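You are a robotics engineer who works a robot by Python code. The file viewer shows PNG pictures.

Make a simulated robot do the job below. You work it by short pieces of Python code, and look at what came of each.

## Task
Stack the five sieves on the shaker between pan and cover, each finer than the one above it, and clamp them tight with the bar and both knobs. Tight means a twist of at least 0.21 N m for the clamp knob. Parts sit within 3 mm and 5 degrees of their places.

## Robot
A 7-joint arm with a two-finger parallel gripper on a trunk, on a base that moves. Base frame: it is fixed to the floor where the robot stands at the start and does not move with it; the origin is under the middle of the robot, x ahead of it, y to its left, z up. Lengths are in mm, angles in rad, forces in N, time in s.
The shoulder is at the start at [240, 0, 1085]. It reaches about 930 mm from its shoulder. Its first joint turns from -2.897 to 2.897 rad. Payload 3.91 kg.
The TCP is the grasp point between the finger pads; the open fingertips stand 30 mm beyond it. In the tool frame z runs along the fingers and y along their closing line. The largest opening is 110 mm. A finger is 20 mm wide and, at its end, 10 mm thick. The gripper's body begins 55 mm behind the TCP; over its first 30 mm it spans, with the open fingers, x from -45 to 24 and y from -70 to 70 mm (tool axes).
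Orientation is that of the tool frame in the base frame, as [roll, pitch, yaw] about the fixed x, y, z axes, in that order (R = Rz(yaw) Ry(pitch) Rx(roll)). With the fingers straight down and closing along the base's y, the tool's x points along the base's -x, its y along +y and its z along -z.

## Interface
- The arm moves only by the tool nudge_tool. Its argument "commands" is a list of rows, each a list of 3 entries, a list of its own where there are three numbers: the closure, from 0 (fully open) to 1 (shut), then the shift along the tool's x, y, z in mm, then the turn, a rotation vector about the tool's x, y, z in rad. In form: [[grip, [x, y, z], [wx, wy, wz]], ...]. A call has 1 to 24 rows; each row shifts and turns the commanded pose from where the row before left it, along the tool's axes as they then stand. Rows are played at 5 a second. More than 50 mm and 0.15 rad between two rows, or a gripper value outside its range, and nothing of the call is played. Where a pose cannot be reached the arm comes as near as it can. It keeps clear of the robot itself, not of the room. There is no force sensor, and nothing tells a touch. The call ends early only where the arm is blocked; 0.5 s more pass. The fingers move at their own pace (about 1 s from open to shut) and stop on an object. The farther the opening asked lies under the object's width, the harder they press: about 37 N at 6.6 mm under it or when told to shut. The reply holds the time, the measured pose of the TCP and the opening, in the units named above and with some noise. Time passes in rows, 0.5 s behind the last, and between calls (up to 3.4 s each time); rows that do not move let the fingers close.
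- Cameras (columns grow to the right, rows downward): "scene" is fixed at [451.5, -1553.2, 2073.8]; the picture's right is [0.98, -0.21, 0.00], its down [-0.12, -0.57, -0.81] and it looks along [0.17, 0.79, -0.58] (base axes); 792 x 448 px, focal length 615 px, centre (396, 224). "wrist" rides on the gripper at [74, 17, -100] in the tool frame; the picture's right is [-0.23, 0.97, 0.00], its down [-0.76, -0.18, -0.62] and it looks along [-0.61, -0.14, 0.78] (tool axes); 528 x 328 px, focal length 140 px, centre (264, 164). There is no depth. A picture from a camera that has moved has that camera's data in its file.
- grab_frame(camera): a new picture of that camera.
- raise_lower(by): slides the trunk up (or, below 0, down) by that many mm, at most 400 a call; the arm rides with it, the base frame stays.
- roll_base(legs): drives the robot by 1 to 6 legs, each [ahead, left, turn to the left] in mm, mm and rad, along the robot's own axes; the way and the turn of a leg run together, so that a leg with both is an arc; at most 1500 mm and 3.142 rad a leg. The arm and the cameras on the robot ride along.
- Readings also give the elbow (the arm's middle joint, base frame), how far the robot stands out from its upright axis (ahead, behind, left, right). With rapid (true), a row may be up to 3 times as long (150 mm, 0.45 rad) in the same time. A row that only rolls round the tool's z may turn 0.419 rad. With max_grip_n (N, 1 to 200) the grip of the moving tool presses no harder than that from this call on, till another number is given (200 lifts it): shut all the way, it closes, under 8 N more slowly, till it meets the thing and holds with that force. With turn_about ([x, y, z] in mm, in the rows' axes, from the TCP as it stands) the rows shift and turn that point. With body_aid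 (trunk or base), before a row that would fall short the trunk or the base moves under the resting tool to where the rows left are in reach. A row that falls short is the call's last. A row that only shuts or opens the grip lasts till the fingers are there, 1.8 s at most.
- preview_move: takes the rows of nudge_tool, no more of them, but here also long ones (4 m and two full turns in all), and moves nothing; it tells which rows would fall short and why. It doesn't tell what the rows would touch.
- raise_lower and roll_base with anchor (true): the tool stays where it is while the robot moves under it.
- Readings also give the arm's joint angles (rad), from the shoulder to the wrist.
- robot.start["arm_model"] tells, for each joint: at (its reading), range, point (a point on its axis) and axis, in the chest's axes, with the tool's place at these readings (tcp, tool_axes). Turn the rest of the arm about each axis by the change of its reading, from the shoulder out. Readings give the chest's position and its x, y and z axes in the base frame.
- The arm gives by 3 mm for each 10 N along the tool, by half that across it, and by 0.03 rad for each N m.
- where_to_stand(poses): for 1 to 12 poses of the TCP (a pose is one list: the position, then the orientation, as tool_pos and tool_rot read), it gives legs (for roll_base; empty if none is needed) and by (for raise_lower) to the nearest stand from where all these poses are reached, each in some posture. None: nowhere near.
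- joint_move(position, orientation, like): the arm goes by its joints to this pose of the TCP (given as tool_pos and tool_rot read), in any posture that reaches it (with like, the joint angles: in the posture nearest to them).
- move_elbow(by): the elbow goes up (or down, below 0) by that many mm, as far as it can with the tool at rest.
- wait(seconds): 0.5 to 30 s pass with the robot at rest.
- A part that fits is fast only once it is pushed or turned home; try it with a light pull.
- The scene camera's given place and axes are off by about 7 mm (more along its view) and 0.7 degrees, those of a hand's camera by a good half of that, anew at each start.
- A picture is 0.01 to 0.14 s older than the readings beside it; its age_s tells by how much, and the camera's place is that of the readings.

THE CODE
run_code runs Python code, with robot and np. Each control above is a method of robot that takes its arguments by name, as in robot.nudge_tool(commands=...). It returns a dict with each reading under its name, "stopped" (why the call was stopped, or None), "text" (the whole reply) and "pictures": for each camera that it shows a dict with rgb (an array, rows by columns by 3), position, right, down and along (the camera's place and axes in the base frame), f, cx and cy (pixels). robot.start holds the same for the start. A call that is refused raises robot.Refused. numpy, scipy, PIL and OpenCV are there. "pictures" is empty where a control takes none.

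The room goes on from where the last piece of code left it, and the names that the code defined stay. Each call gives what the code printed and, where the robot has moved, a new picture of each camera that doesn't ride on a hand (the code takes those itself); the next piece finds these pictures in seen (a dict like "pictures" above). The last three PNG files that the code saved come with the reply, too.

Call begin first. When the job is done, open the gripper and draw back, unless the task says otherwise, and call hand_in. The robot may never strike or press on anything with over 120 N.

Request:
begin()

```text
The code runs in /workdir/runs/start0.
time: 0.0
tool_pos: [517.6, 202.0, 1251.8]
tool_rot: [-3.14, 0.001, -3.141]
gripper_width: 110.0
joint angles: [0.48, 2.087, -0.892, 1.789, -0.846, 2.011, -1.477]
elbow: [522.4, -117.3, 1279.8]
trunk travel left (down, up): [-600.0, 82.0]
robot x, y, heading: [-1.5, 1.1, 0.002]
stands out: [598.0, 340.0, 340.0, 340.0]
chest position: [140.1, 0.1, 1085.0]
chest axes: [[1.0, 0.0, 0.0], [0.0, 1.0, 0.0], [0.0, 0.0, 1.0]]
at 0 s; pictures: scene
```

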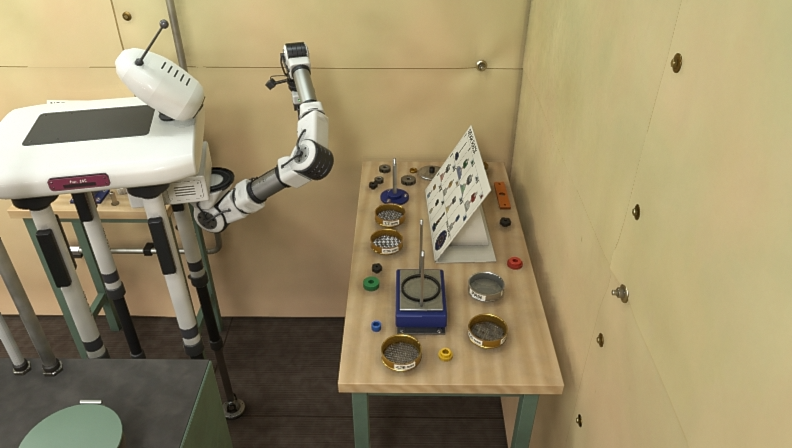

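```python
from PIL import Image
import json
print({k:v for k,v in robot.start.items() if k not in('pictures',)})
r=robot.grab_frame(camera='wrist')
p=r['pictures']['wrist']
print({k:v for k,v in p.items() if k!='rgb'})
Image.fromarray(p['rgb']).resize((1056,656),Image.LANCZOS).save('w.png')
r=robot.grab_frame(camera='scene')
p=r['pictures']['scene']
print({k:v for k,v in p.items() if k!='rgb'})
Image.fromarray(p['rgb']).crop((330,120,580,400)).resize((1000,1120),Image.LANCZOS).save('s.png')
```

```text
{'stopped': None, 'text': 'time: 0.0\ntool_pos: [517.6, 202.0, 1251.8]\ntool_rot: [-3.14, 0.001, -3.141]\ngripper_width: 110.0\njoint angles: [0.48, 2.087, -0.892, 1.789, -0.846, 2.011, -1.477]\nelbow: [522.4, -117.3, 1279.8]\ntrunk travel left (down, up): [-600.0, 82.0]\nrobot x, y, heading: [-1.5, 1.1, 0.002]\nstands out: [598.0, 340.0, 340.0, 340.0]\nchest position: [140.1, 0.1, 1085.0]\nchest axes: [[1.0, 0.0, 0.0], [0.0, 1.0, 0.0], [0.0, 0.0, 1.0]]', 'time': 0.0, 'tool_pos': [517.6, 202.0, 1251.8], 'tool_rot': [-3.14, 0.001, -3.141], 'gripper_width': 110.0, 'joint angles': [0.48, 2.087, -0.892, 1.789, -0.846, 2.011, -1.477], 'elbow': [522.4, -117.3, 1279.8], 'trunk travel left (down, up)': [-600.0, 82.0], 'robot x, y, heading': [-1.5, 1.1, 0.002], 'stands out': [598.0, 340.0, 340.0, 340.0], 'chest position': [140.1, 0.1, 1085.0], 'chest axes': [[1.0, 0.0, 0.0], [0.0, 1.0, 0.0], [0.0, 0.0, 1.0]], 'arm_model': {'at': [0.47979, 2.08741, -0.89239, 1.78879, -0.84579, 2.00992, -1.47707], 'range': [[-2.86234, 2.86234], [-1.15192, 2.16421], [-2.56563, 2.56563], [0.03491, 2.56563], [-2.86234, 2.86234], [-2.00713, 2.00713], [-3.00197, 3.00197]], 'point': [[100.0, 0.0, 100.0], [100.0, 0.0, 0.0], [183.3, -43.3, 53.3], [380.7, -115.0, 197.1], [398.1, -18.7, 267.3], [377.4, 201.8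, 371.6], [377.4, 201.8, 301.6]], 'axis': [[0.0, 0.0, -1.0], [-0.4615, -0.8871, 0.0], [0.7713, -0.4013, 0.494], [-0.6308, -0.3793, 0.6769], [-0.0846, 0.9008, 0.4259], [-0.9956, -0.0933, -0.0004], [0.0003, 0.0009, -1.0]], 'slides': [False, False, False, False, False, False, False], 'tcp': [377.5, 202.0, 166.6], 'tool_axes': [[-1.0, 0.0002, -0.0003], [0.0002, 1.0, 0.0009], [0.0003, 0.0009, -1.0]]}}
{'position': array([ 445. ,  220. , 1352.5]), 'right': array([2.276e-01, 9.738e-01, 8.000e-04]), 'down': array([ 0.7615, -0.1785,  0.6232]), 'along': array([ 0.6069, -0.1413, -0.7821]), 'f': 140.1, 'cx': 264.0, 'cy': 164.0, 'age_s': 0.037}
{'position': array([  451.5, -1553.2,  2073.8]), 'right': array([ 0.9779, -0.2091,  0.    ]), 'down': array([-0.122 , -0.5704, -0.8123]), 'along': array([ 0.1698,  0.7943, -0.5833]), 'f': 615.4, 'cx': 396.0, 'cy': 224.0, 'age_s': 0.107}
at 0 s; pictures: w.png, s.png
```

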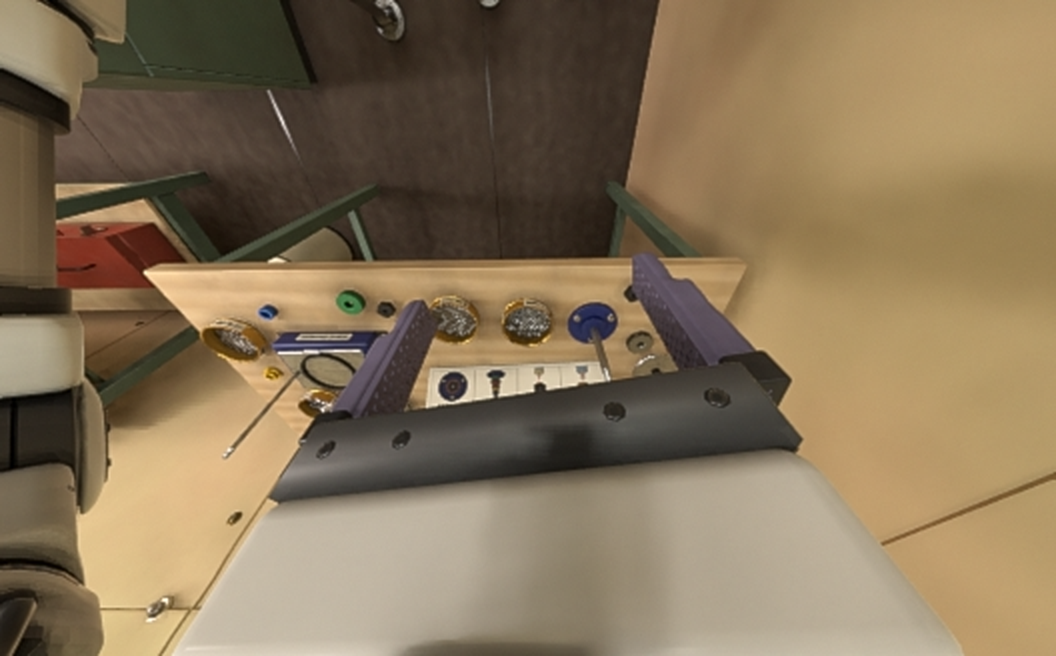

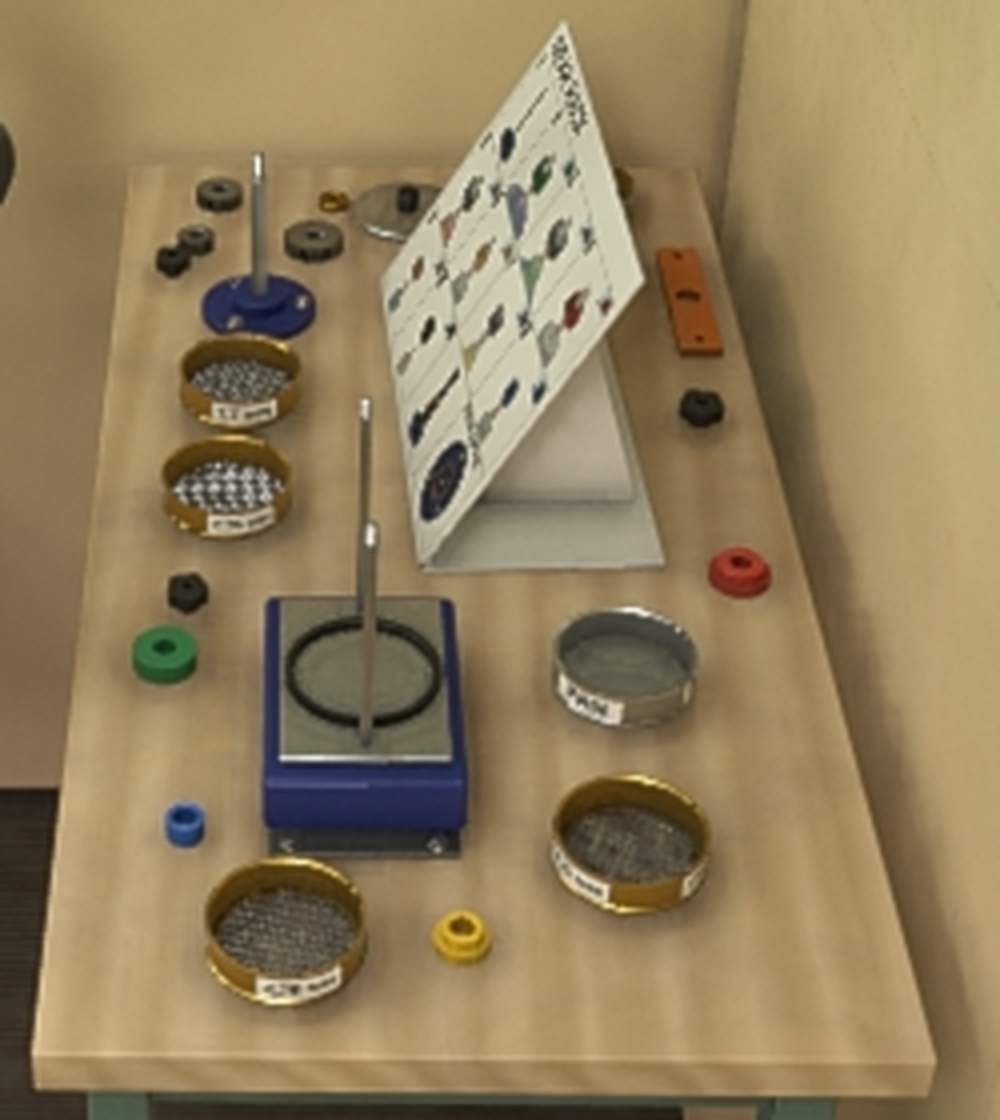

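```python
from scipy.spatial.transform import Rotation as Rot
import cv2
np.set_printoptions(precision=3,suppress=True)
def ray(p,u,v):
    d=np.array(p['along'])+np.array(p['right'])*(u-p['cx'])/p['f']+np.array(p['down'])*(v-p['cy'])/p['f']
    return np.array(p['position'],float),d/np.linalg.norm(d)
def onz(p,u,v,z):
    o,d=ray(p,u,v); return o+d*(z-o[2])/d[2]
def proj(p,X):
    X=np.asarray(X,float)-p['position']
    z=X@np.array(p['along'])
    return np.stack([p['cx']+p['f']*(X@np.array(p['right']))/z,p['cy']+p['f']*(X@np.array(p['down']))/z],-1)
def tri(obs):
    A=np.zeros((3,3));b=np.zeros(3);rs=[]
    for p,u,v in obs:
        o,d=ray(p,u,v);M=np.eye(3)-np.outer(d,d);A+=M;b+=M@o;rs.append((o,M))
    X=np.linalg.solve(A,b)
    return X,[round(float(np.linalg.norm(M@(X-o))),1) for o,M in rs]
S0=p
W0=robot.grab_frame(camera='wrist')['pictures']['wrist']
def sc(x,y): return (330+x/4-0.5,120+y/4-0.5)
def w2(x,y): return (x/2-0.5,y/2-0.5)
for n,s,w in [('green',(165,648),(350,301)),('blue',(185,815),(267,312)),('knob',(187,587),(387,310)),('yellow',(463,925),(273,373)),('corner',(33,1052),(143,271)),('corner2',(130,168),(746,264)),('rod',(371,523),(226,457))]:
    print(n,tri([(S0,*sc(*s)),(W0,*w2(*w))]))
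```

```text
green (array([ 663.166, -197.152,  880.194]), [2.5, 2.5])
blue (array([ 645.589, -373.656,  884.908]), [2.2, 2.2])
knob (array([ 694.354, -133.933,  883.604]), [0.7, 0.7])
yellow (array([ 803.053, -507.046,  882.898]), [2.1, 2.1])
corner (array([ 518.742, -541.749,  872.05 ]), [2.2, 2.2])
corner2 (array([770.963, 574.386, 844.928]), [5.7, 5.7])
rod (array([ 772.905, -374.833, 1118.968]), [2.7, 2.7])
at 0 s; pictures: none, as the robot has not moved
```

```python
for n,s,z in [('c1',(33,1052),865),('c2',(935,1056),865),('c3',(130,168),865),('c4',(697,170),865),('sA',(241,365),900),('sB',(227,471),900),('sC',(286,914),900),('sD',(632,828),900),('pan',(626,654),900),('sE',(580,185),900),('cover',(405,212),875),('bar1',(677,255),872),('bar2',(700,342),872),('knob1',(702,405),885),('knob2',(187,587),885),('knob3',(173,257),885),('ring',(364,669),950),('rod1',(371,523),1119),('rod2',(365,400),1119),('postertop1',(563,22),1120),('postertop2',(643,283),1120),('posterb1',(422,570),865),('posterb2',(663,565),865),('spindle',(258,305),875)]:
    print(n,onz(S0,*sc(*s),z))
print(robot.where_to_stand(poses=[[800,-300,1150,-3.14,0,-3.14]])['text'])
```

```text
c1 [ 521.382 -535.564  865.   ]
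c2 [1066.608 -655.34   865.   ]
c3 [760.849 531.732 865.   ]
c4 [1303.173  411.77   865.   ]
sA [788.604 124.495 900.   ]
sB [747.847 -18.848 900.   ]
sC [ 692.181 -488.308  900.   ]
sD [ 933.172 -461.71   900.   ]
pan [ 986.08  -294.439  900.   ]
sE [1160.973  351.206  900.   ]
cover [998.716 378.166 875.   ]
bar1 [1225.794  256.06   872.   ]
bar2 [1196.361  115.402  872.   ]
knob1 [1157.069    7.769  885.   ]
knob2 [ 693.402 -136.     885.   ]
knob3 [767.291 329.219 885.   ]
ring [ 782.657 -325.33   950.   ]
rod1 [ 770.27  -377.292 1119.   ]
rod2 [ 798.819 -246.649 1119.   ]
postertop1 [1099.301  260.802 1120.   ]
postertop2 [1029.105 -148.293 1120.   ]
posterb1 [ 879.406 -129.971  865.   ]
posterb2 [1064.172 -163.205  865.   ]
spindle [829.624 249.714 875.   ]
legs: [[150.0, 0.0, 0.0]]
by: 0.0
at 0 s; pictures: scene
```

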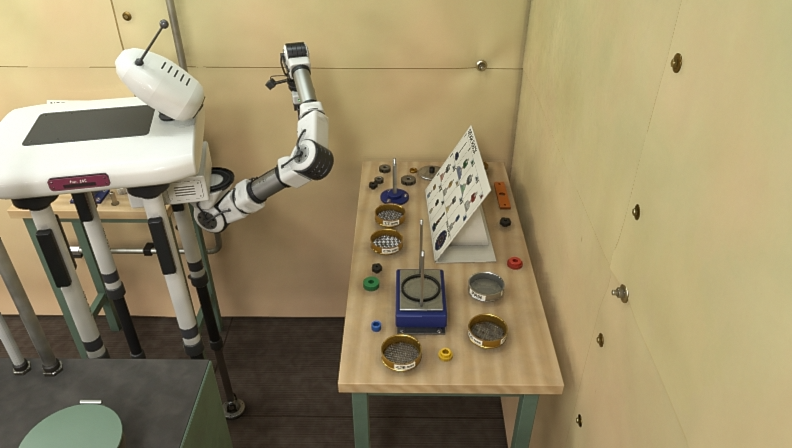

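```python
print('cab floor',onz(W0,*w2(315,83),0),onz(W0,*w2(100,86),0),onz(W0,*w2(283,0),0))
for z in (700,800,900,1000): print('cab top',z,onz(S0,212,360,z),onz(S0,0,360,z))
print('foot',onz(W0,*w2(390,22),0),onz(W0,*w2(490,0),0),onz(S0,233,410,0),onz(S0,20,370,0))
print('table legs',onz(W0,*w2(376,188),0),onz(W0,*w2(612,186),0),onz(W0,*w2(203,177),0))
print('wall',onz(W0,*w2(660,0),0),onz(W0,*w2(630,180),0),onz(S0,230,317,0),onz(S0,340,317,0))
Image.fromarray(S0['rgb']).crop((0,0,400,448)).resize((1000,1120),Image.LANCZOS).save('s.png')
```

```text
cab floor [ 205.507 -520.724    0.   ] [   34.313 -1289.479     0.   ] [  10.065 -482.491    0.   ]
cab top 700 [ 182.173 -237.12   700.   ] [-424.532 -107.391  700.   ]
cab top 800 [ 201.777 -332.919  800.   ] [-360.765 -212.633  800.   ]
cab top 900 [ 221.382 -428.717  900.   ] [-296.998 -317.874  900.   ]
cab top 1000 [ 240.986 -524.516 1000.   ] [-233.231 -423.116 1000.   ]
foot [ 130.86  -175.794    0.   ] [160.105 159.92    0.   ] [136.01 141.46   0.  ] [-768.776  549.247    0.   ]
table legs [ 567.679 -499.608    0.   ] [796.294 512.967   0.   ] [  359.354 -1200.473     0.   ]
wall [283.415 687.879   0.   ] [790.051 590.116   0.   ] [121.308 692.271   0.   ] [634.71  582.493   0.   ]
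at 0 s; pictures: s.png
```

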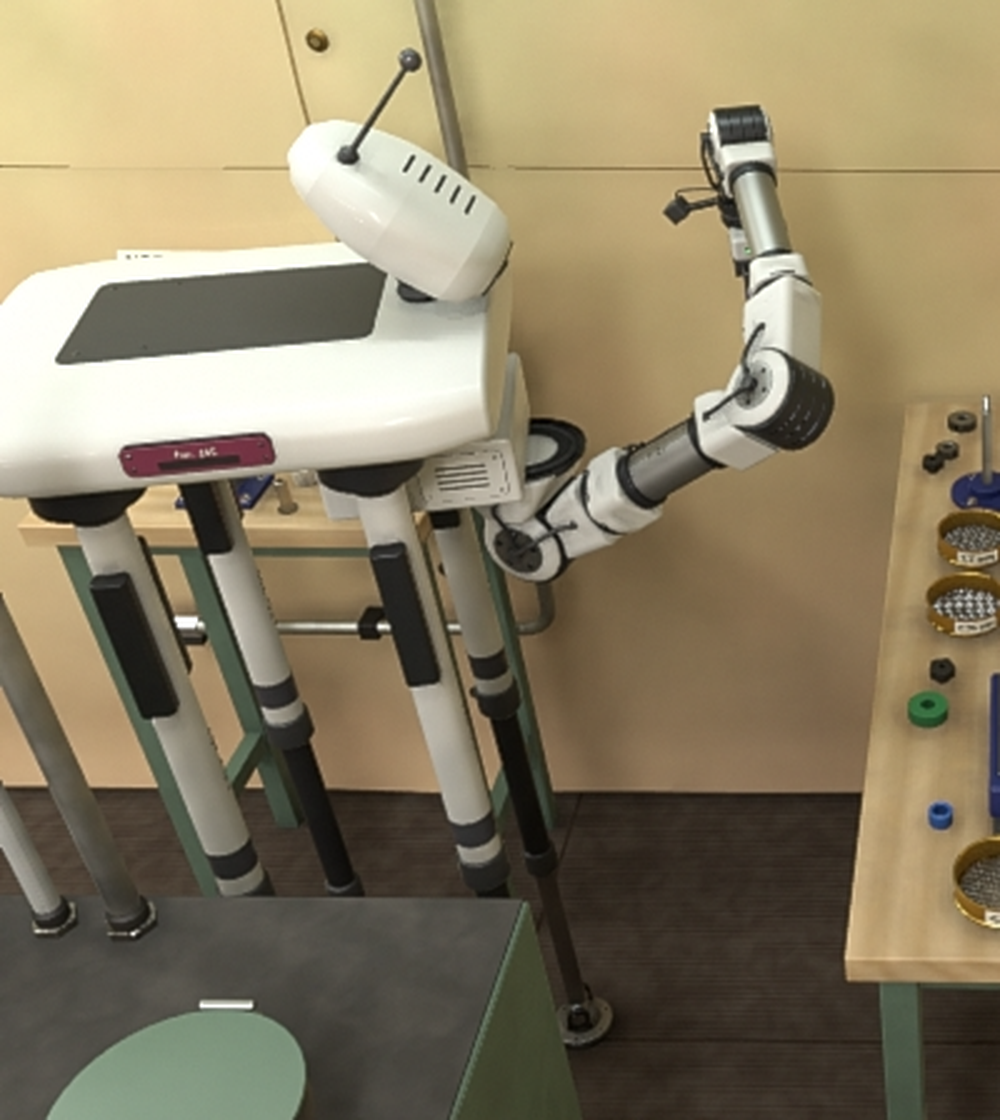

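```python
TH=-0.216
U=np.array([np.cos(TH),np.sin(TH),0]);V=np.array([-np.sin(TH),np.cos(TH),0]);Z=np.array([0,0,1.])
def T(u,v,z): return U*u+V*v+Z*z
def uv(X): X=np.asarray(X,float); return np.stack([X@U,X@V,X@Z],-1)
print(uv(onz(S0,10,210,865)),uv(onz(S0,175,207,865)),uv(onz(S0,115,328,0)))
r=robot.raise_lower(by=70);print(r['text'])
r=robot.roll_base(legs=[[0,0,TH],[230,0,0]]);print(r['text'])
def wshot(name='w.png',s=2):
    r=robot.grab_frame(camera='wrist');p=r['pictures']['wrist']
    if name: Image.fromarray(p['rgb']).resize((528*s,328*s),Image.LANCZOS).save(name)
    p['rd']={k:v for k,v in r.items() if k not in('pictures','text')}
    return p
W1=wshot();print(W1['rd'])
```

```text
[-577.998  339.184  865.   ] [ -9.716 360.825 865.   ] [-551.331  626.534    0.   ]
time: 1.4
tool_pos: [516.9, 202.3, 1321.4]
tool_rot: [3.141, 0.001, 3.141]
gripper_width: 110.0
joint angles: [0.482, 2.086, -0.894, 1.792, -0.846, 2.007, -1.477]
elbow: [522.2, -118.8, 1351.5]
trunk travel left (down, up): [-670.0, 12.0]
robot x, y, heading: [-1.5, 1.1, 0.002]
stands out: [599.0, 340.0, 340.0, 340.0]
chest position: [140.3, 0.2, 1155.7]
chest axes: [[1.0, 0.0, -0.0002], [0.0, 1.0, 0.0], [0.0002, 0.0, 1.0]]
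time: 4.3
tool_pos: [772.3, 40.0, 1321.1]
tool_rot: [3.139, 0.002, 2.93]
gripper_width: 110.0
joint angles: [0.48, 2.086, -0.894, 1.792, -0.846, 2.009, -1.477]
elbow: [707.8, -269.8, 1354.3]
trunk travel left (down, up): [-671.0, 12.0]
robot x, y, heading: [220.0, -46.1, -0.211]
stands out: [599.0, 340.0, 340.0, 340.0]
chest position: [360.6, -79.4, 1155.0]
chest axes: [[0.9774, -0.2115, -0.0005], [0.2115, 0.9774, 0.0], [0.0005, -0.0001, 1.0]]
{'stopped': None, 'taken': ''}
at 4 s; pictures: scene, w.png
```

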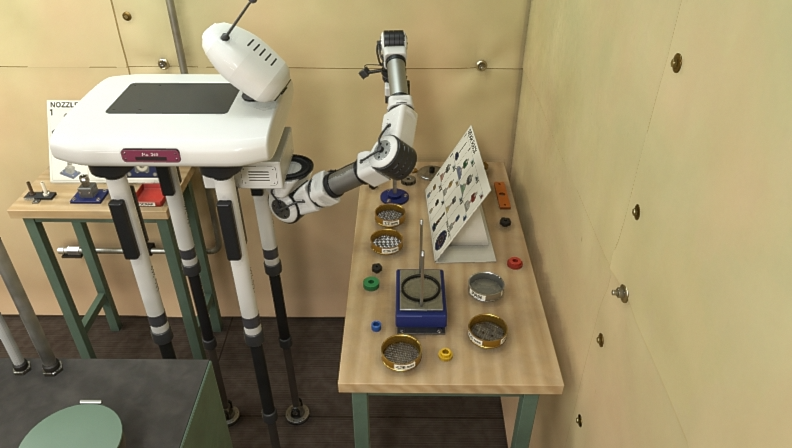

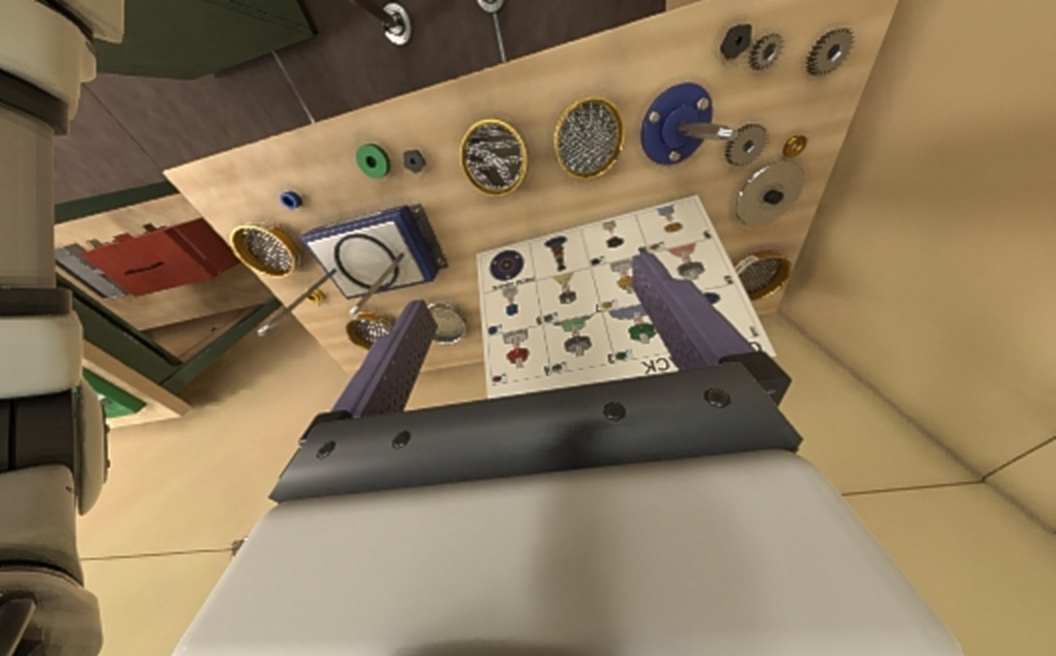

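```python
AM=robot.start['arm_model']
def fk(q):
    Rm=np.eye(3);t=np.zeros(3);pts=[];ax=[]
    for i in range(7):
        p0=np.array(AM['point'][i]);a=np.array(AM['axis'][i]);a=a/np.linalg.norm(a)
        pts.append(Rm@p0+t);ax.append(Rm@a)
        Ri=Rot.from_rotvec(a*(q[i]-AM['at'][i])).as_matrix()
        t=t+Rm@(p0-Ri@p0);Rm=Rm@Ri
    return Rm@np.array(AM['tcp'])+t,Rm@np.array(AM['tool_axes']).T,np.array(pts),np.array(ax)
print(fk(np.zeros(7)))
def Rt(adeg,tilt=0,tdir=0):
    a=np.radians(adeg);x=np.cos(a)*U+np.sin(a)*V;z=-Z;y=np.cross(z,x)
    R=np.stack([x,y,z],1)
    if tilt:
        d=np.cos(np.radians(tdir))*U+np.sin(np.radians(tdir))*V
        R=Rot.from_rotvec(np.cross(-Z,d)*np.radians(tilt)).as_matrix()@R
    return R
ST={'g':0.0}
def upd(r):
    if 'tool_pos' in r:
        ST['r']=r;ST['p']=np.array(r['tool_pos']);ST['R']=Rot.from_euler('xyz',r['tool_rot']).as_matrix();ST['q']=np.array(r['joint angles']);ST['w']=r['gripper_width']
    return r
def show():
    R=ST['R'];x=uv(R[:,0]);z=uv(R[:,2])
    print('uvz',uv(ST['p']).round(1),'a',round(np.degrees(np.arctan2(x[1],x[0])),1),'zdir',z.round(3),'w',ST['w'],'q',ST['q'].round(2),'elb',uv(ST['r']['elbow']).round(0),'stop',ST['r']['stopped'],'t',ST['r']['time'])
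def mkrows(p0,R0,p1,R1,g,step=40,rstep=0.12):
    rv=Rot.from_matrix(R0.T@R1).as_rotvec()
    ang=np.linalg.norm(rv)
    if ang>1e-6 and np.linalg.norm(rv[:2])<0.02 and rstep>=0.12 and False: pass
    n=int(max(1,np.ceil(np.linalg.norm(p1-p0)/step),np.ceil(ang/rstep)))
    rows=[];R=R0.copy();dR=Rot.from_rotvec(rv/n).as_matrix()
    for i in range(n):
        rows.append([float(g),[float(c) for c in R.T@(p1-p0)/n],[float(c) for c in rv/n]]);R=R@dR
    return rows
upd(r);show()
for i in range(4):
    upd(robot.wait(seconds=0.5));print(ST['p'],ST['r']['tool_rot'],ST['w'])
rows=mkrows(ST['p'],ST['R'],T(830,-140,1230),Rt(180),0)
print(robot.preview_move(commands=rows)['text'])
```

```text
(array([ 100.274,    0.09 , -925.001]), array([[-1., -0.,  0.],
       [-0.,  1.,  0.],
       [-0.,  0., -1.]]), array([[ 100.   ,    0.   ,  100.   ],
       [ 100.   ,    0.   ,    0.   ],
       [  99.972,    0.032, -107.957],
       [ 135.32 ,    0.024, -360.021],
       [ 100.132,    0.012, -475.201],
       [ 100.128,    0.031, -720.001],
       [ 100.198,    0.007, -790.001]]), array([[ 0.,  0., -1.],
       [ 0., -1.,  0.],
       [ 0., -0., -1.],
       [-0., -1., -0.],
       [ 0.,  0., -1.],
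       [-0., -1., -0.],
       [ 0.,  0., -1.]]))
uvz [ 745.8  204.6 1321.1] a -179.7 zdir [ 0.002  0.003 -1.   ] w 110.0 q [ 0.48  2.09 -0.89  1.79 -0.85  2.01 -1.48] elb [ 749. -112. 1354.] stop None t 4.3
[ 772.2   40.  1321.5] [3.139, 0.002, 2.93] 110.0
[ 772.2   40.  1321.5] [3.139, 0.002, 2.93] 110.0
[ 772.3   40.  1321.5] [3.139, 0.002, 2.93] 110.0
[ 772.3   40.  1321.5] [3.139, 0.002, 2.93] 110.0
every row is in reach
at 6 s; pictures: scene
```

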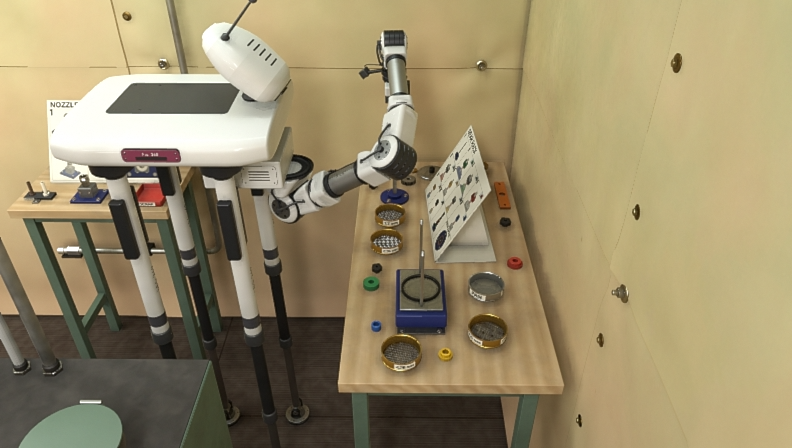

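```python
def nudge(rows,**kw):
    for i in range(0,len(rows),24):
        r=upd(robot.nudge_tool(commands=rows[i:i+24],**kw))
        if r['stopped']: print('STOPPED',r['stopped']);return False
    return True
def goto(p,R=None,g=None,step=40,rstep=0.12,fix=0,**kw):
    if g is None: g=ST['g']
    ST['g']=g
    if R is None: R=ST['R']
    p=np.array(p,float)
    ok=nudge(mkrows(ST['p'],ST['R'],p,R,g,step,rstep),**kw)
    for i in range(fix):
        if not ok: break
        e=np.linalg.norm(p-ST['p']);ea=np.linalg.norm(Rot.from_matrix(ST['R'].T@R).as_rotvec())
        if e<0.35 and ea<0.003: break
        ok=nudge(mkrows(ST['p'],ST['R'],p,R,g,step,rstep),**kw)
    return ok
VW={}
def look(key,name=None,s=2):
    p=wshot(name,s);p['tp']=ST['p'].copy();p['tR']=ST['R'].copy();VW[key]=p;return p
goto(T(830,-140,1230),Rt(180));show();look('a','w1.png')
```

```text
uvz [ 829.2 -140.9 1233. ] a 179.7 zdir [-0.003 -0.001 -1.   ] w 110.0 q [ 1.4   1.9  -1.02  1.89 -1.05  1.95 -2.46] elb [ 555. -324. 1290.] stop None t 8.9
at 9 s; pictures: scene, w1.png
```

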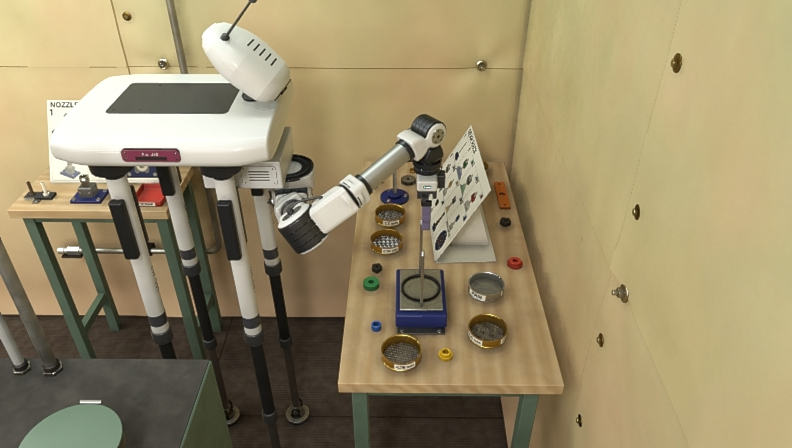

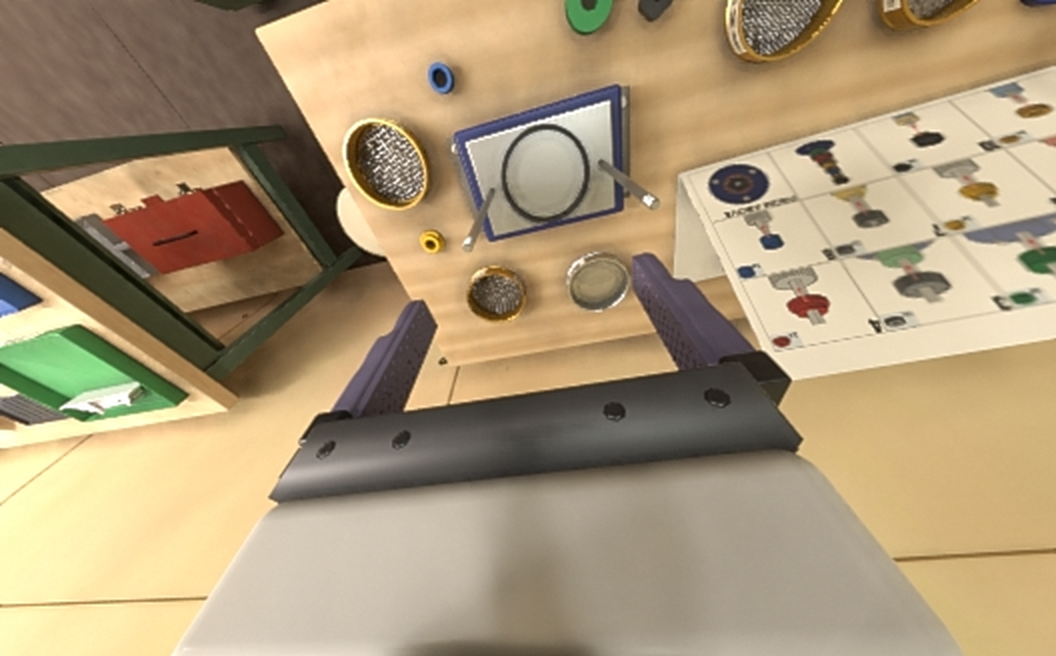

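```python
from PIL import ImageDraw
def ortho(p,uc,vc,z,half=100,s=4,grid=20):
    n=int(2*half*s)
    jj,ii=np.meshgrid(np.arange(n),np.arange(n))
    vv=vc+half-(jj+.5)/s; uu=uc+half-(ii+.5)/s
    X=uu[...,None]*U+vv[...,None]*V+z*Z
    m=proj(p,X).astype(np.float32)
    im=cv2.remap(p['rgb'],m[...,0]-PO,m[...,1]-PO,cv2.INTER_CUBIC)
    im=Image.fromarray(im);d=ImageDraw.Draw(im)
    if grid:
        for u in np.arange(np.ceil((uc-half)/grid)*grid,uc+half,grid):
            y=(uc+half-u)*s;d.line([(0,y),(8,y)],fill='red');d.text((10,y-5),str(int(u)),fill='red')
            for v in np.arange(np.ceil((vc-half)/grid)*grid,vc+half,grid):
                x=(vc+half-v)*s;d.ellipse([x-1,y-1,x+1,y+1],fill='red')
        for v in np.arange(np.ceil((vc-half)/grid)*grid,vc+half,grid):
            x=(vc+half-v)*s;d.line([(x,0),(x,8)],fill='red');d.text((x-10,10),str(int(v)),fill='red')
    return im
PO=0.5
def vcam(p,X,half=60,n=500,up=None):
    o=np.array(p['position']);a=np.asarray(X)-o;D=np.linalg.norm(a);a/=D
    dn=-Z if up is None else -np.asarray(up)
    dn=dn-a*(dn@a)
    if np.linalg.norm(dn)<0.05: dn=-U-a*(-U@a)
    dn/=np.linalg.norm(dn);rt=np.cross(dn,a)
    q={'position':o,'along':a,'right':rt,'down':dn,'f':n/2/half*D,'cx':n/2,'cy':n/2}
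    jj,ii=np.meshgrid(np.arange(n)+.5,np.arange(n)+.5)
    Xs=o+a*100+rt*((jj-n/2)/q['f']*100)[...,None]+dn*((ii-n/2)/q['f']*100)[...,None]
    m=proj(p,Xs).astype(np.float32)
    q['rgb']=cv2.remap(p['rgb'],m[...,0]-PO,m[...,1]-PO,cv2.INTER_CUBIC)
    return q
def mosaic(ims,name,cols=2):
    ims=[Image.fromarray(i) if isinstance(i,np.ndarray) else i for i in ims]
    w=max(i.width for i in ims);h=max(i.height for i in ims);rows=(len(ims)+cols-1)//cols
    M=Image.new('RGB',(w*cols,h*rows))
    for k,i in enumerate(ims): M.paste(i,((k%cols)*w,(k//cols)*h))
    M.save(name)
goto(T(830,-140,1200),Rt(90));show();look('b','w1.png')
goto(T(830,-140,1200),Rt(0));show();look('c','w2.png')
goto(T(830,-140,1200),Rt(-90));show();look('d','w3.png')
```

```text
uvz [ 829.  -139.7 1196.8] a 90.4 zdir [ 0.001 -0.006 -1.   ] w 110.0 q [ 1.47  1.95 -1.13  1.96 -1.04  1.8  -0.94] elb [ 533. -320. 1308.] stop None t 12.2
uvz [ 831.8 -140.8 1198.7] a -0.3 zdir [ 0.003  0.004 -1.   ] w 110.0 q [ 1.48  1.96 -1.13  1.95 -1.03  1.79  0.64] elb [ 534. -319. 1305.] stop None t 15.5
uvz [ 831.2 -139.5 1201.6] a -90.0 zdir [ 0.001  0.002 -1.   ] w 110.0 q [ 1.48  1.97 -1.13  1.95 -1.02  1.79  2.2 ] elb [ 532. -319. 1308.] stop None t 18.7
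at 19 s; pictures: scene, w1.png, w2.png, w3.png
```

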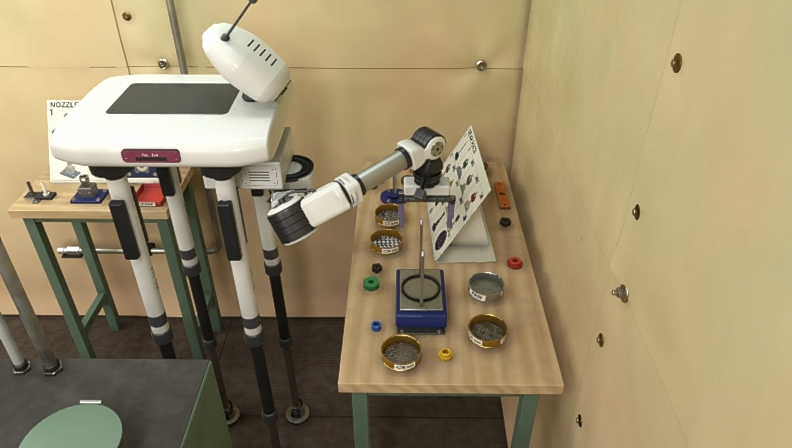

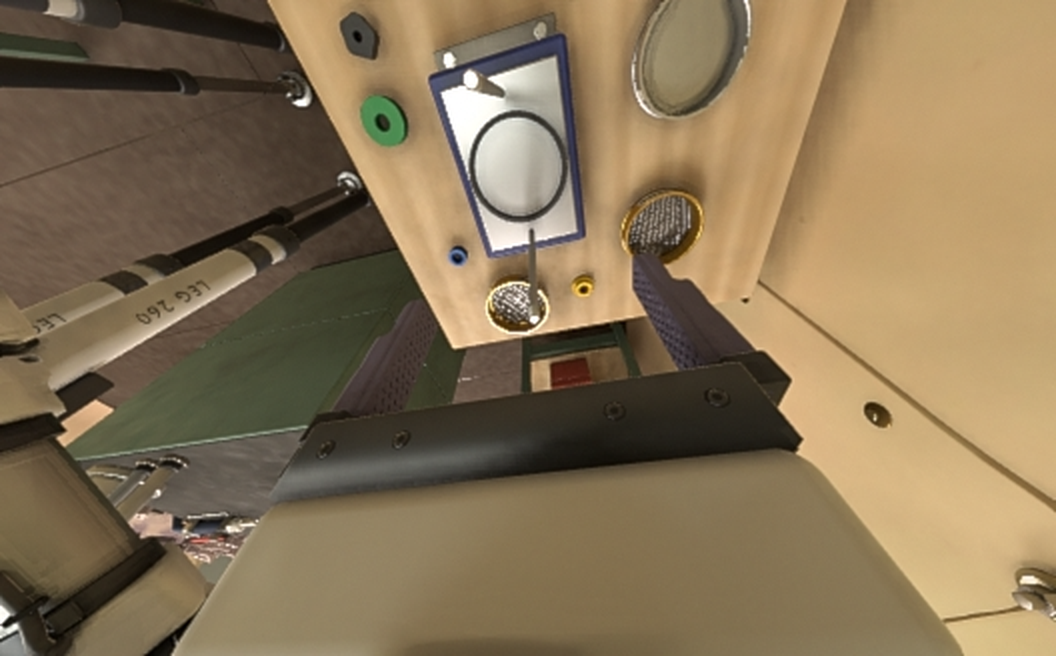

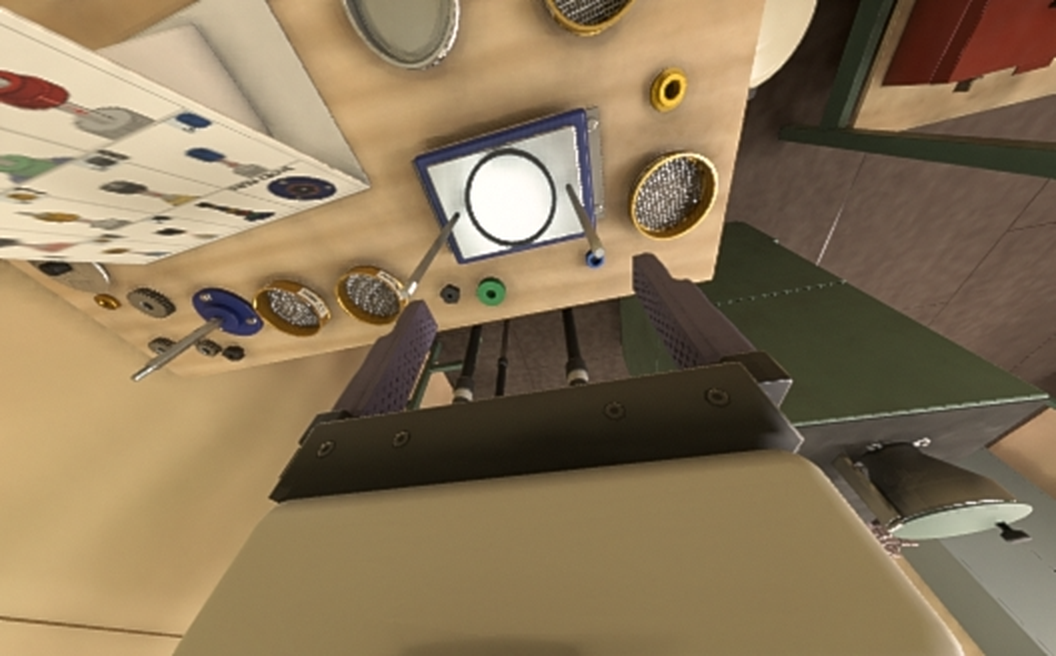

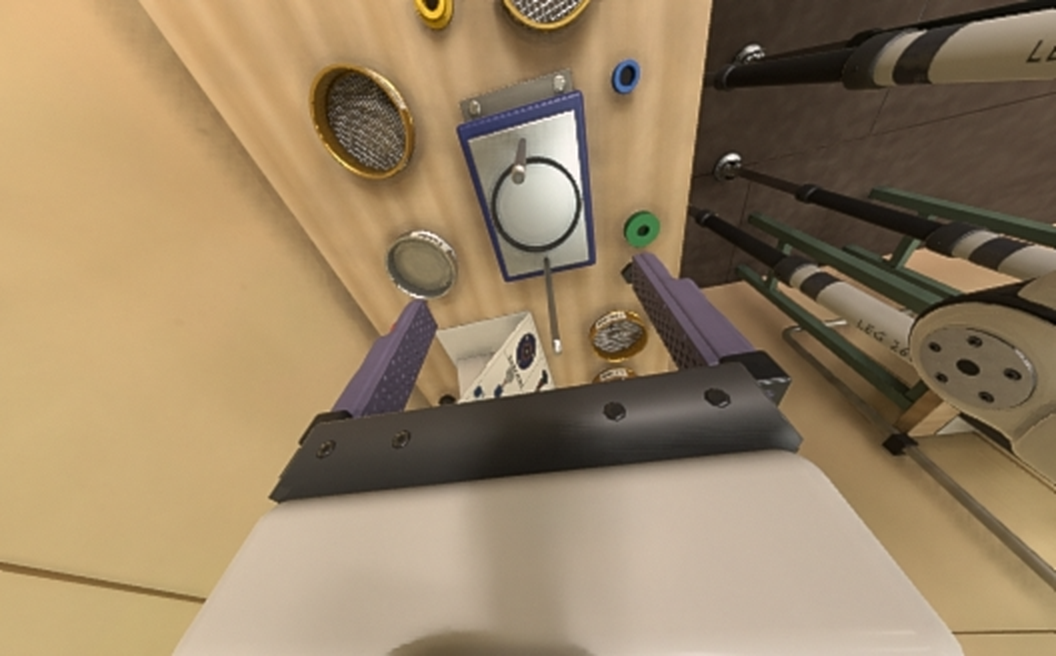

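```python
ims=[]
for key,P,R in [('e',T(830,-240,1200),Rt(-90,25,90)),('f',T(930,-200,1200),Rt(-30,22,160)),('g',T(760,-140,1200),Rt(20,28,0)),('h',T(830,-260,1190),Rt(90,28,90)),('i',T(830,-60,1215),Rt(90,22,-90)),('j',T(760,-140,1200),Rt(150,25,0))]:
    pv=robot.preview_move(commands=mkrows(ST['p'],ST['R'],P,R,0)[:24])['text']
    print(key,pv[:200])
    if 'every row' not in pv: continue
    goto(P,R);upd(robot.wait(seconds=0.5));show();ims.append(look(key)['rgb'])
mosaic(ims,'m.png')
```

```text
e every row is in reach
uvz [ 829.2 -238.7 1198.2] a -89.7 zdir [-0.003  0.424 -0.906] w 110.0 q [ 1.6   1.82 -1.21  1.66 -0.83  1.81  1.84] elb [ 494. -346. 1260.] stop None t 20.5
f every row is in reach
uvz [ 930.4 -202.1 1200.7] a -30.9 zdir [-0.355  0.128 -0.926] w 110.0 q [ 1.09  2.09 -1.62  1.24 -0.85  2.02  0.76] elb [ 648. -260. 1329.] stop None t 23.2
g every row is in reach
uvz [ 760.7 -138.7 1199.6] a 22.5 zdir [ 0.472  0.    -0.882] w 110.0 q [ 1.8   1.69 -0.81  2.39 -1.23  1.6   0.36] elb [ 416. -352. 1224.] stop None t 26.3
h every row is in reach
uvz [ 828.4 -261.3 1190.9] a 90.0 zdir [ 0.001  0.474 -0.88 ] w 110.0 q [ 1.59  1.75 -1.18  1.6  -0.86  1.86 -1.31] elb [ 493. -354. 1228.] stop None t 29.5
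i every row is in reach
uvz [ 830.   -58.8 1213. ] a 89.8 zdir [ 0.002 -0.375 -0.927] w 110.0 q [ 1.2   2.13 -1.17  2.04 -1.12  1.95 -0.64] elb [ 607. -268. 1360.] stop None t 32.1
j every row is in reach
uvz [ 761.1 -141.8 1200.5] a 147.5 zdir [ 0.423 -0.006 -0.906] w 110.0 q [ 1.72  1.65 -0.79  2.36 -1.24  1.71 -1.88] elb [ 445. -355. 1212.] stop None t 35.0
at 35 s; pictures: scene, m.png
```

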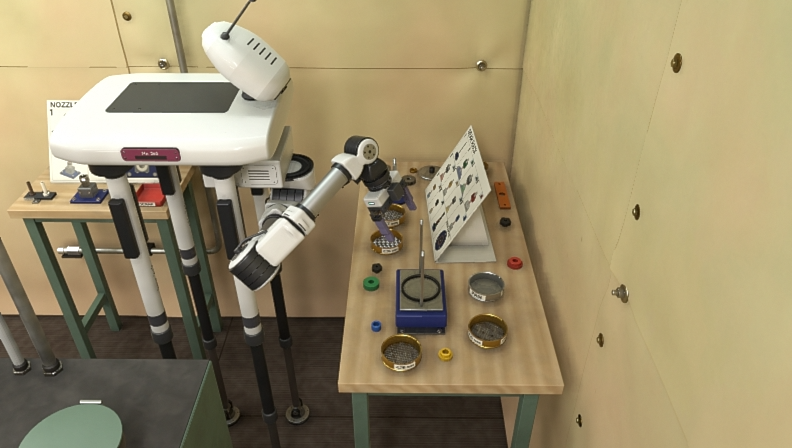

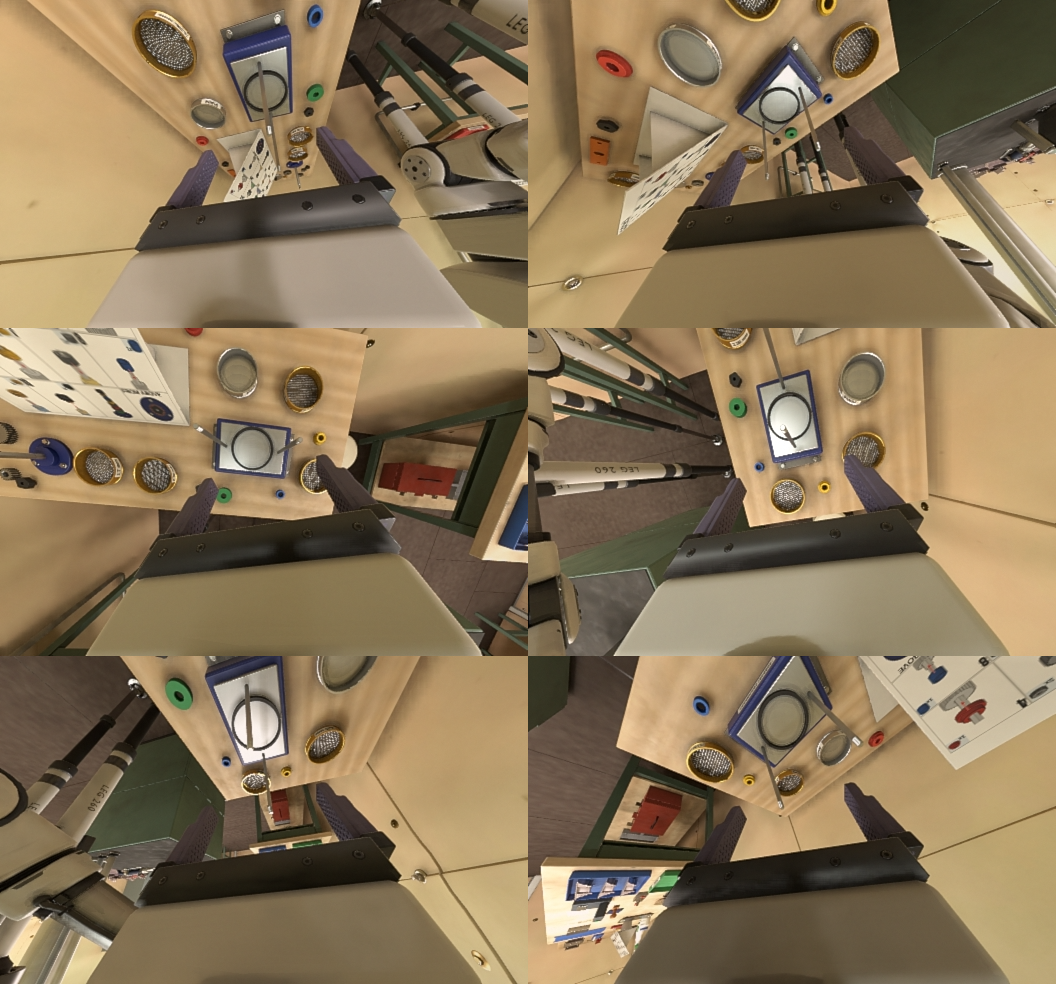

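```python
from scipy.optimize import least_squares
from scipy.ndimage import map_coordinates, gaussian_filter1d
import pickle
goto(T(800,-140,1220),Rt(90))
CAL=np.zeros(7)
def cal(p,c=None):
    c=CAL if c is None else c
    R=p['tR'];dR=R@Rot.from_rotvec(c[3:6]).as_matrix()@R.T
    q=dict(p);q['position']=np.array(p['position'])+R@c[:3]
    for k in('right','down','along'): q[k]=dR@np.array(p[k])
    q['f']=p['f']*(1+c[6])
    return q
for k in 'aei': print(k,VW[k]['tR'].T@(VW[k]['position']-VW[k]['tp']),VW[k]['tR'].T@VW[k]['along'])
man={'green':{'b':(382,121),'c':(490,293),'d':(643,230)},'blue':{'a':(440,77),'b':(457,256),'c':(596,260),'d':(627,77)},'yellow':{'a':(430,241),'b':(583,287),'c':(672,90)},
'rod1':{'a':(467,246),'b':(535,320),'c':(601,254),'d':(518,176)},'rod2':{'a':(651,202),'b':(469,78),'c':(410,291),'d':(557,348)},'ring':{'a':(545,176),'b':(518,170),'c':(511,200),'d':(537,207)}}
P0={}
for n,o in man.items():
    X,res=tri([(VW[k],x/2,y/2) for k,(x,y) in o.items()]);P0[n]=X;print(n,uv(X),res)
ims=[vcam(VW[k],P0['ring'],90,330,up=U)['rgb'] for k in 'abcdefghij']
mosaic(ims,'m.png',4)
ims=[vcam(VW[k],P0[n],35,130,up=U)['rgb'] for n in ('green','blue','yellow','rod1','rod2') for k in 'abcdefghij']
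mosaic(ims,'m2.png',10)
```

```text
a [  73.29    17.393 -100.891] [-0.608 -0.143  0.781]
e [  73.311   13.639 -100.139] [-0.606 -0.143  0.783]
i [  73.231   18.208 -100.08 ] [-0.609 -0.146  0.78 ]
green [689.962 -43.478 917.496] [1.1, 2.1, 1.4]
blue [ 710.403 -210.246  920.35 ] [2.5, 1.7, 1.1, 0.9]
yellow [ 880.947 -306.851  911.241] [2.6, 1.6, 1.6]
rod1 [ 824.779 -184.182 1137.822] [1.3, 0.9, 1.7, 0.9]
rod2 [ 825.035  -52.796 1131.565] [1.5, 1.8, 0.9, 1.1]
ring [ 825.11  -117.692  958.118] [1.9, 0.6, 1.5, 0.6]
at 37 s; pictures: scene, m.png, m2.png
```

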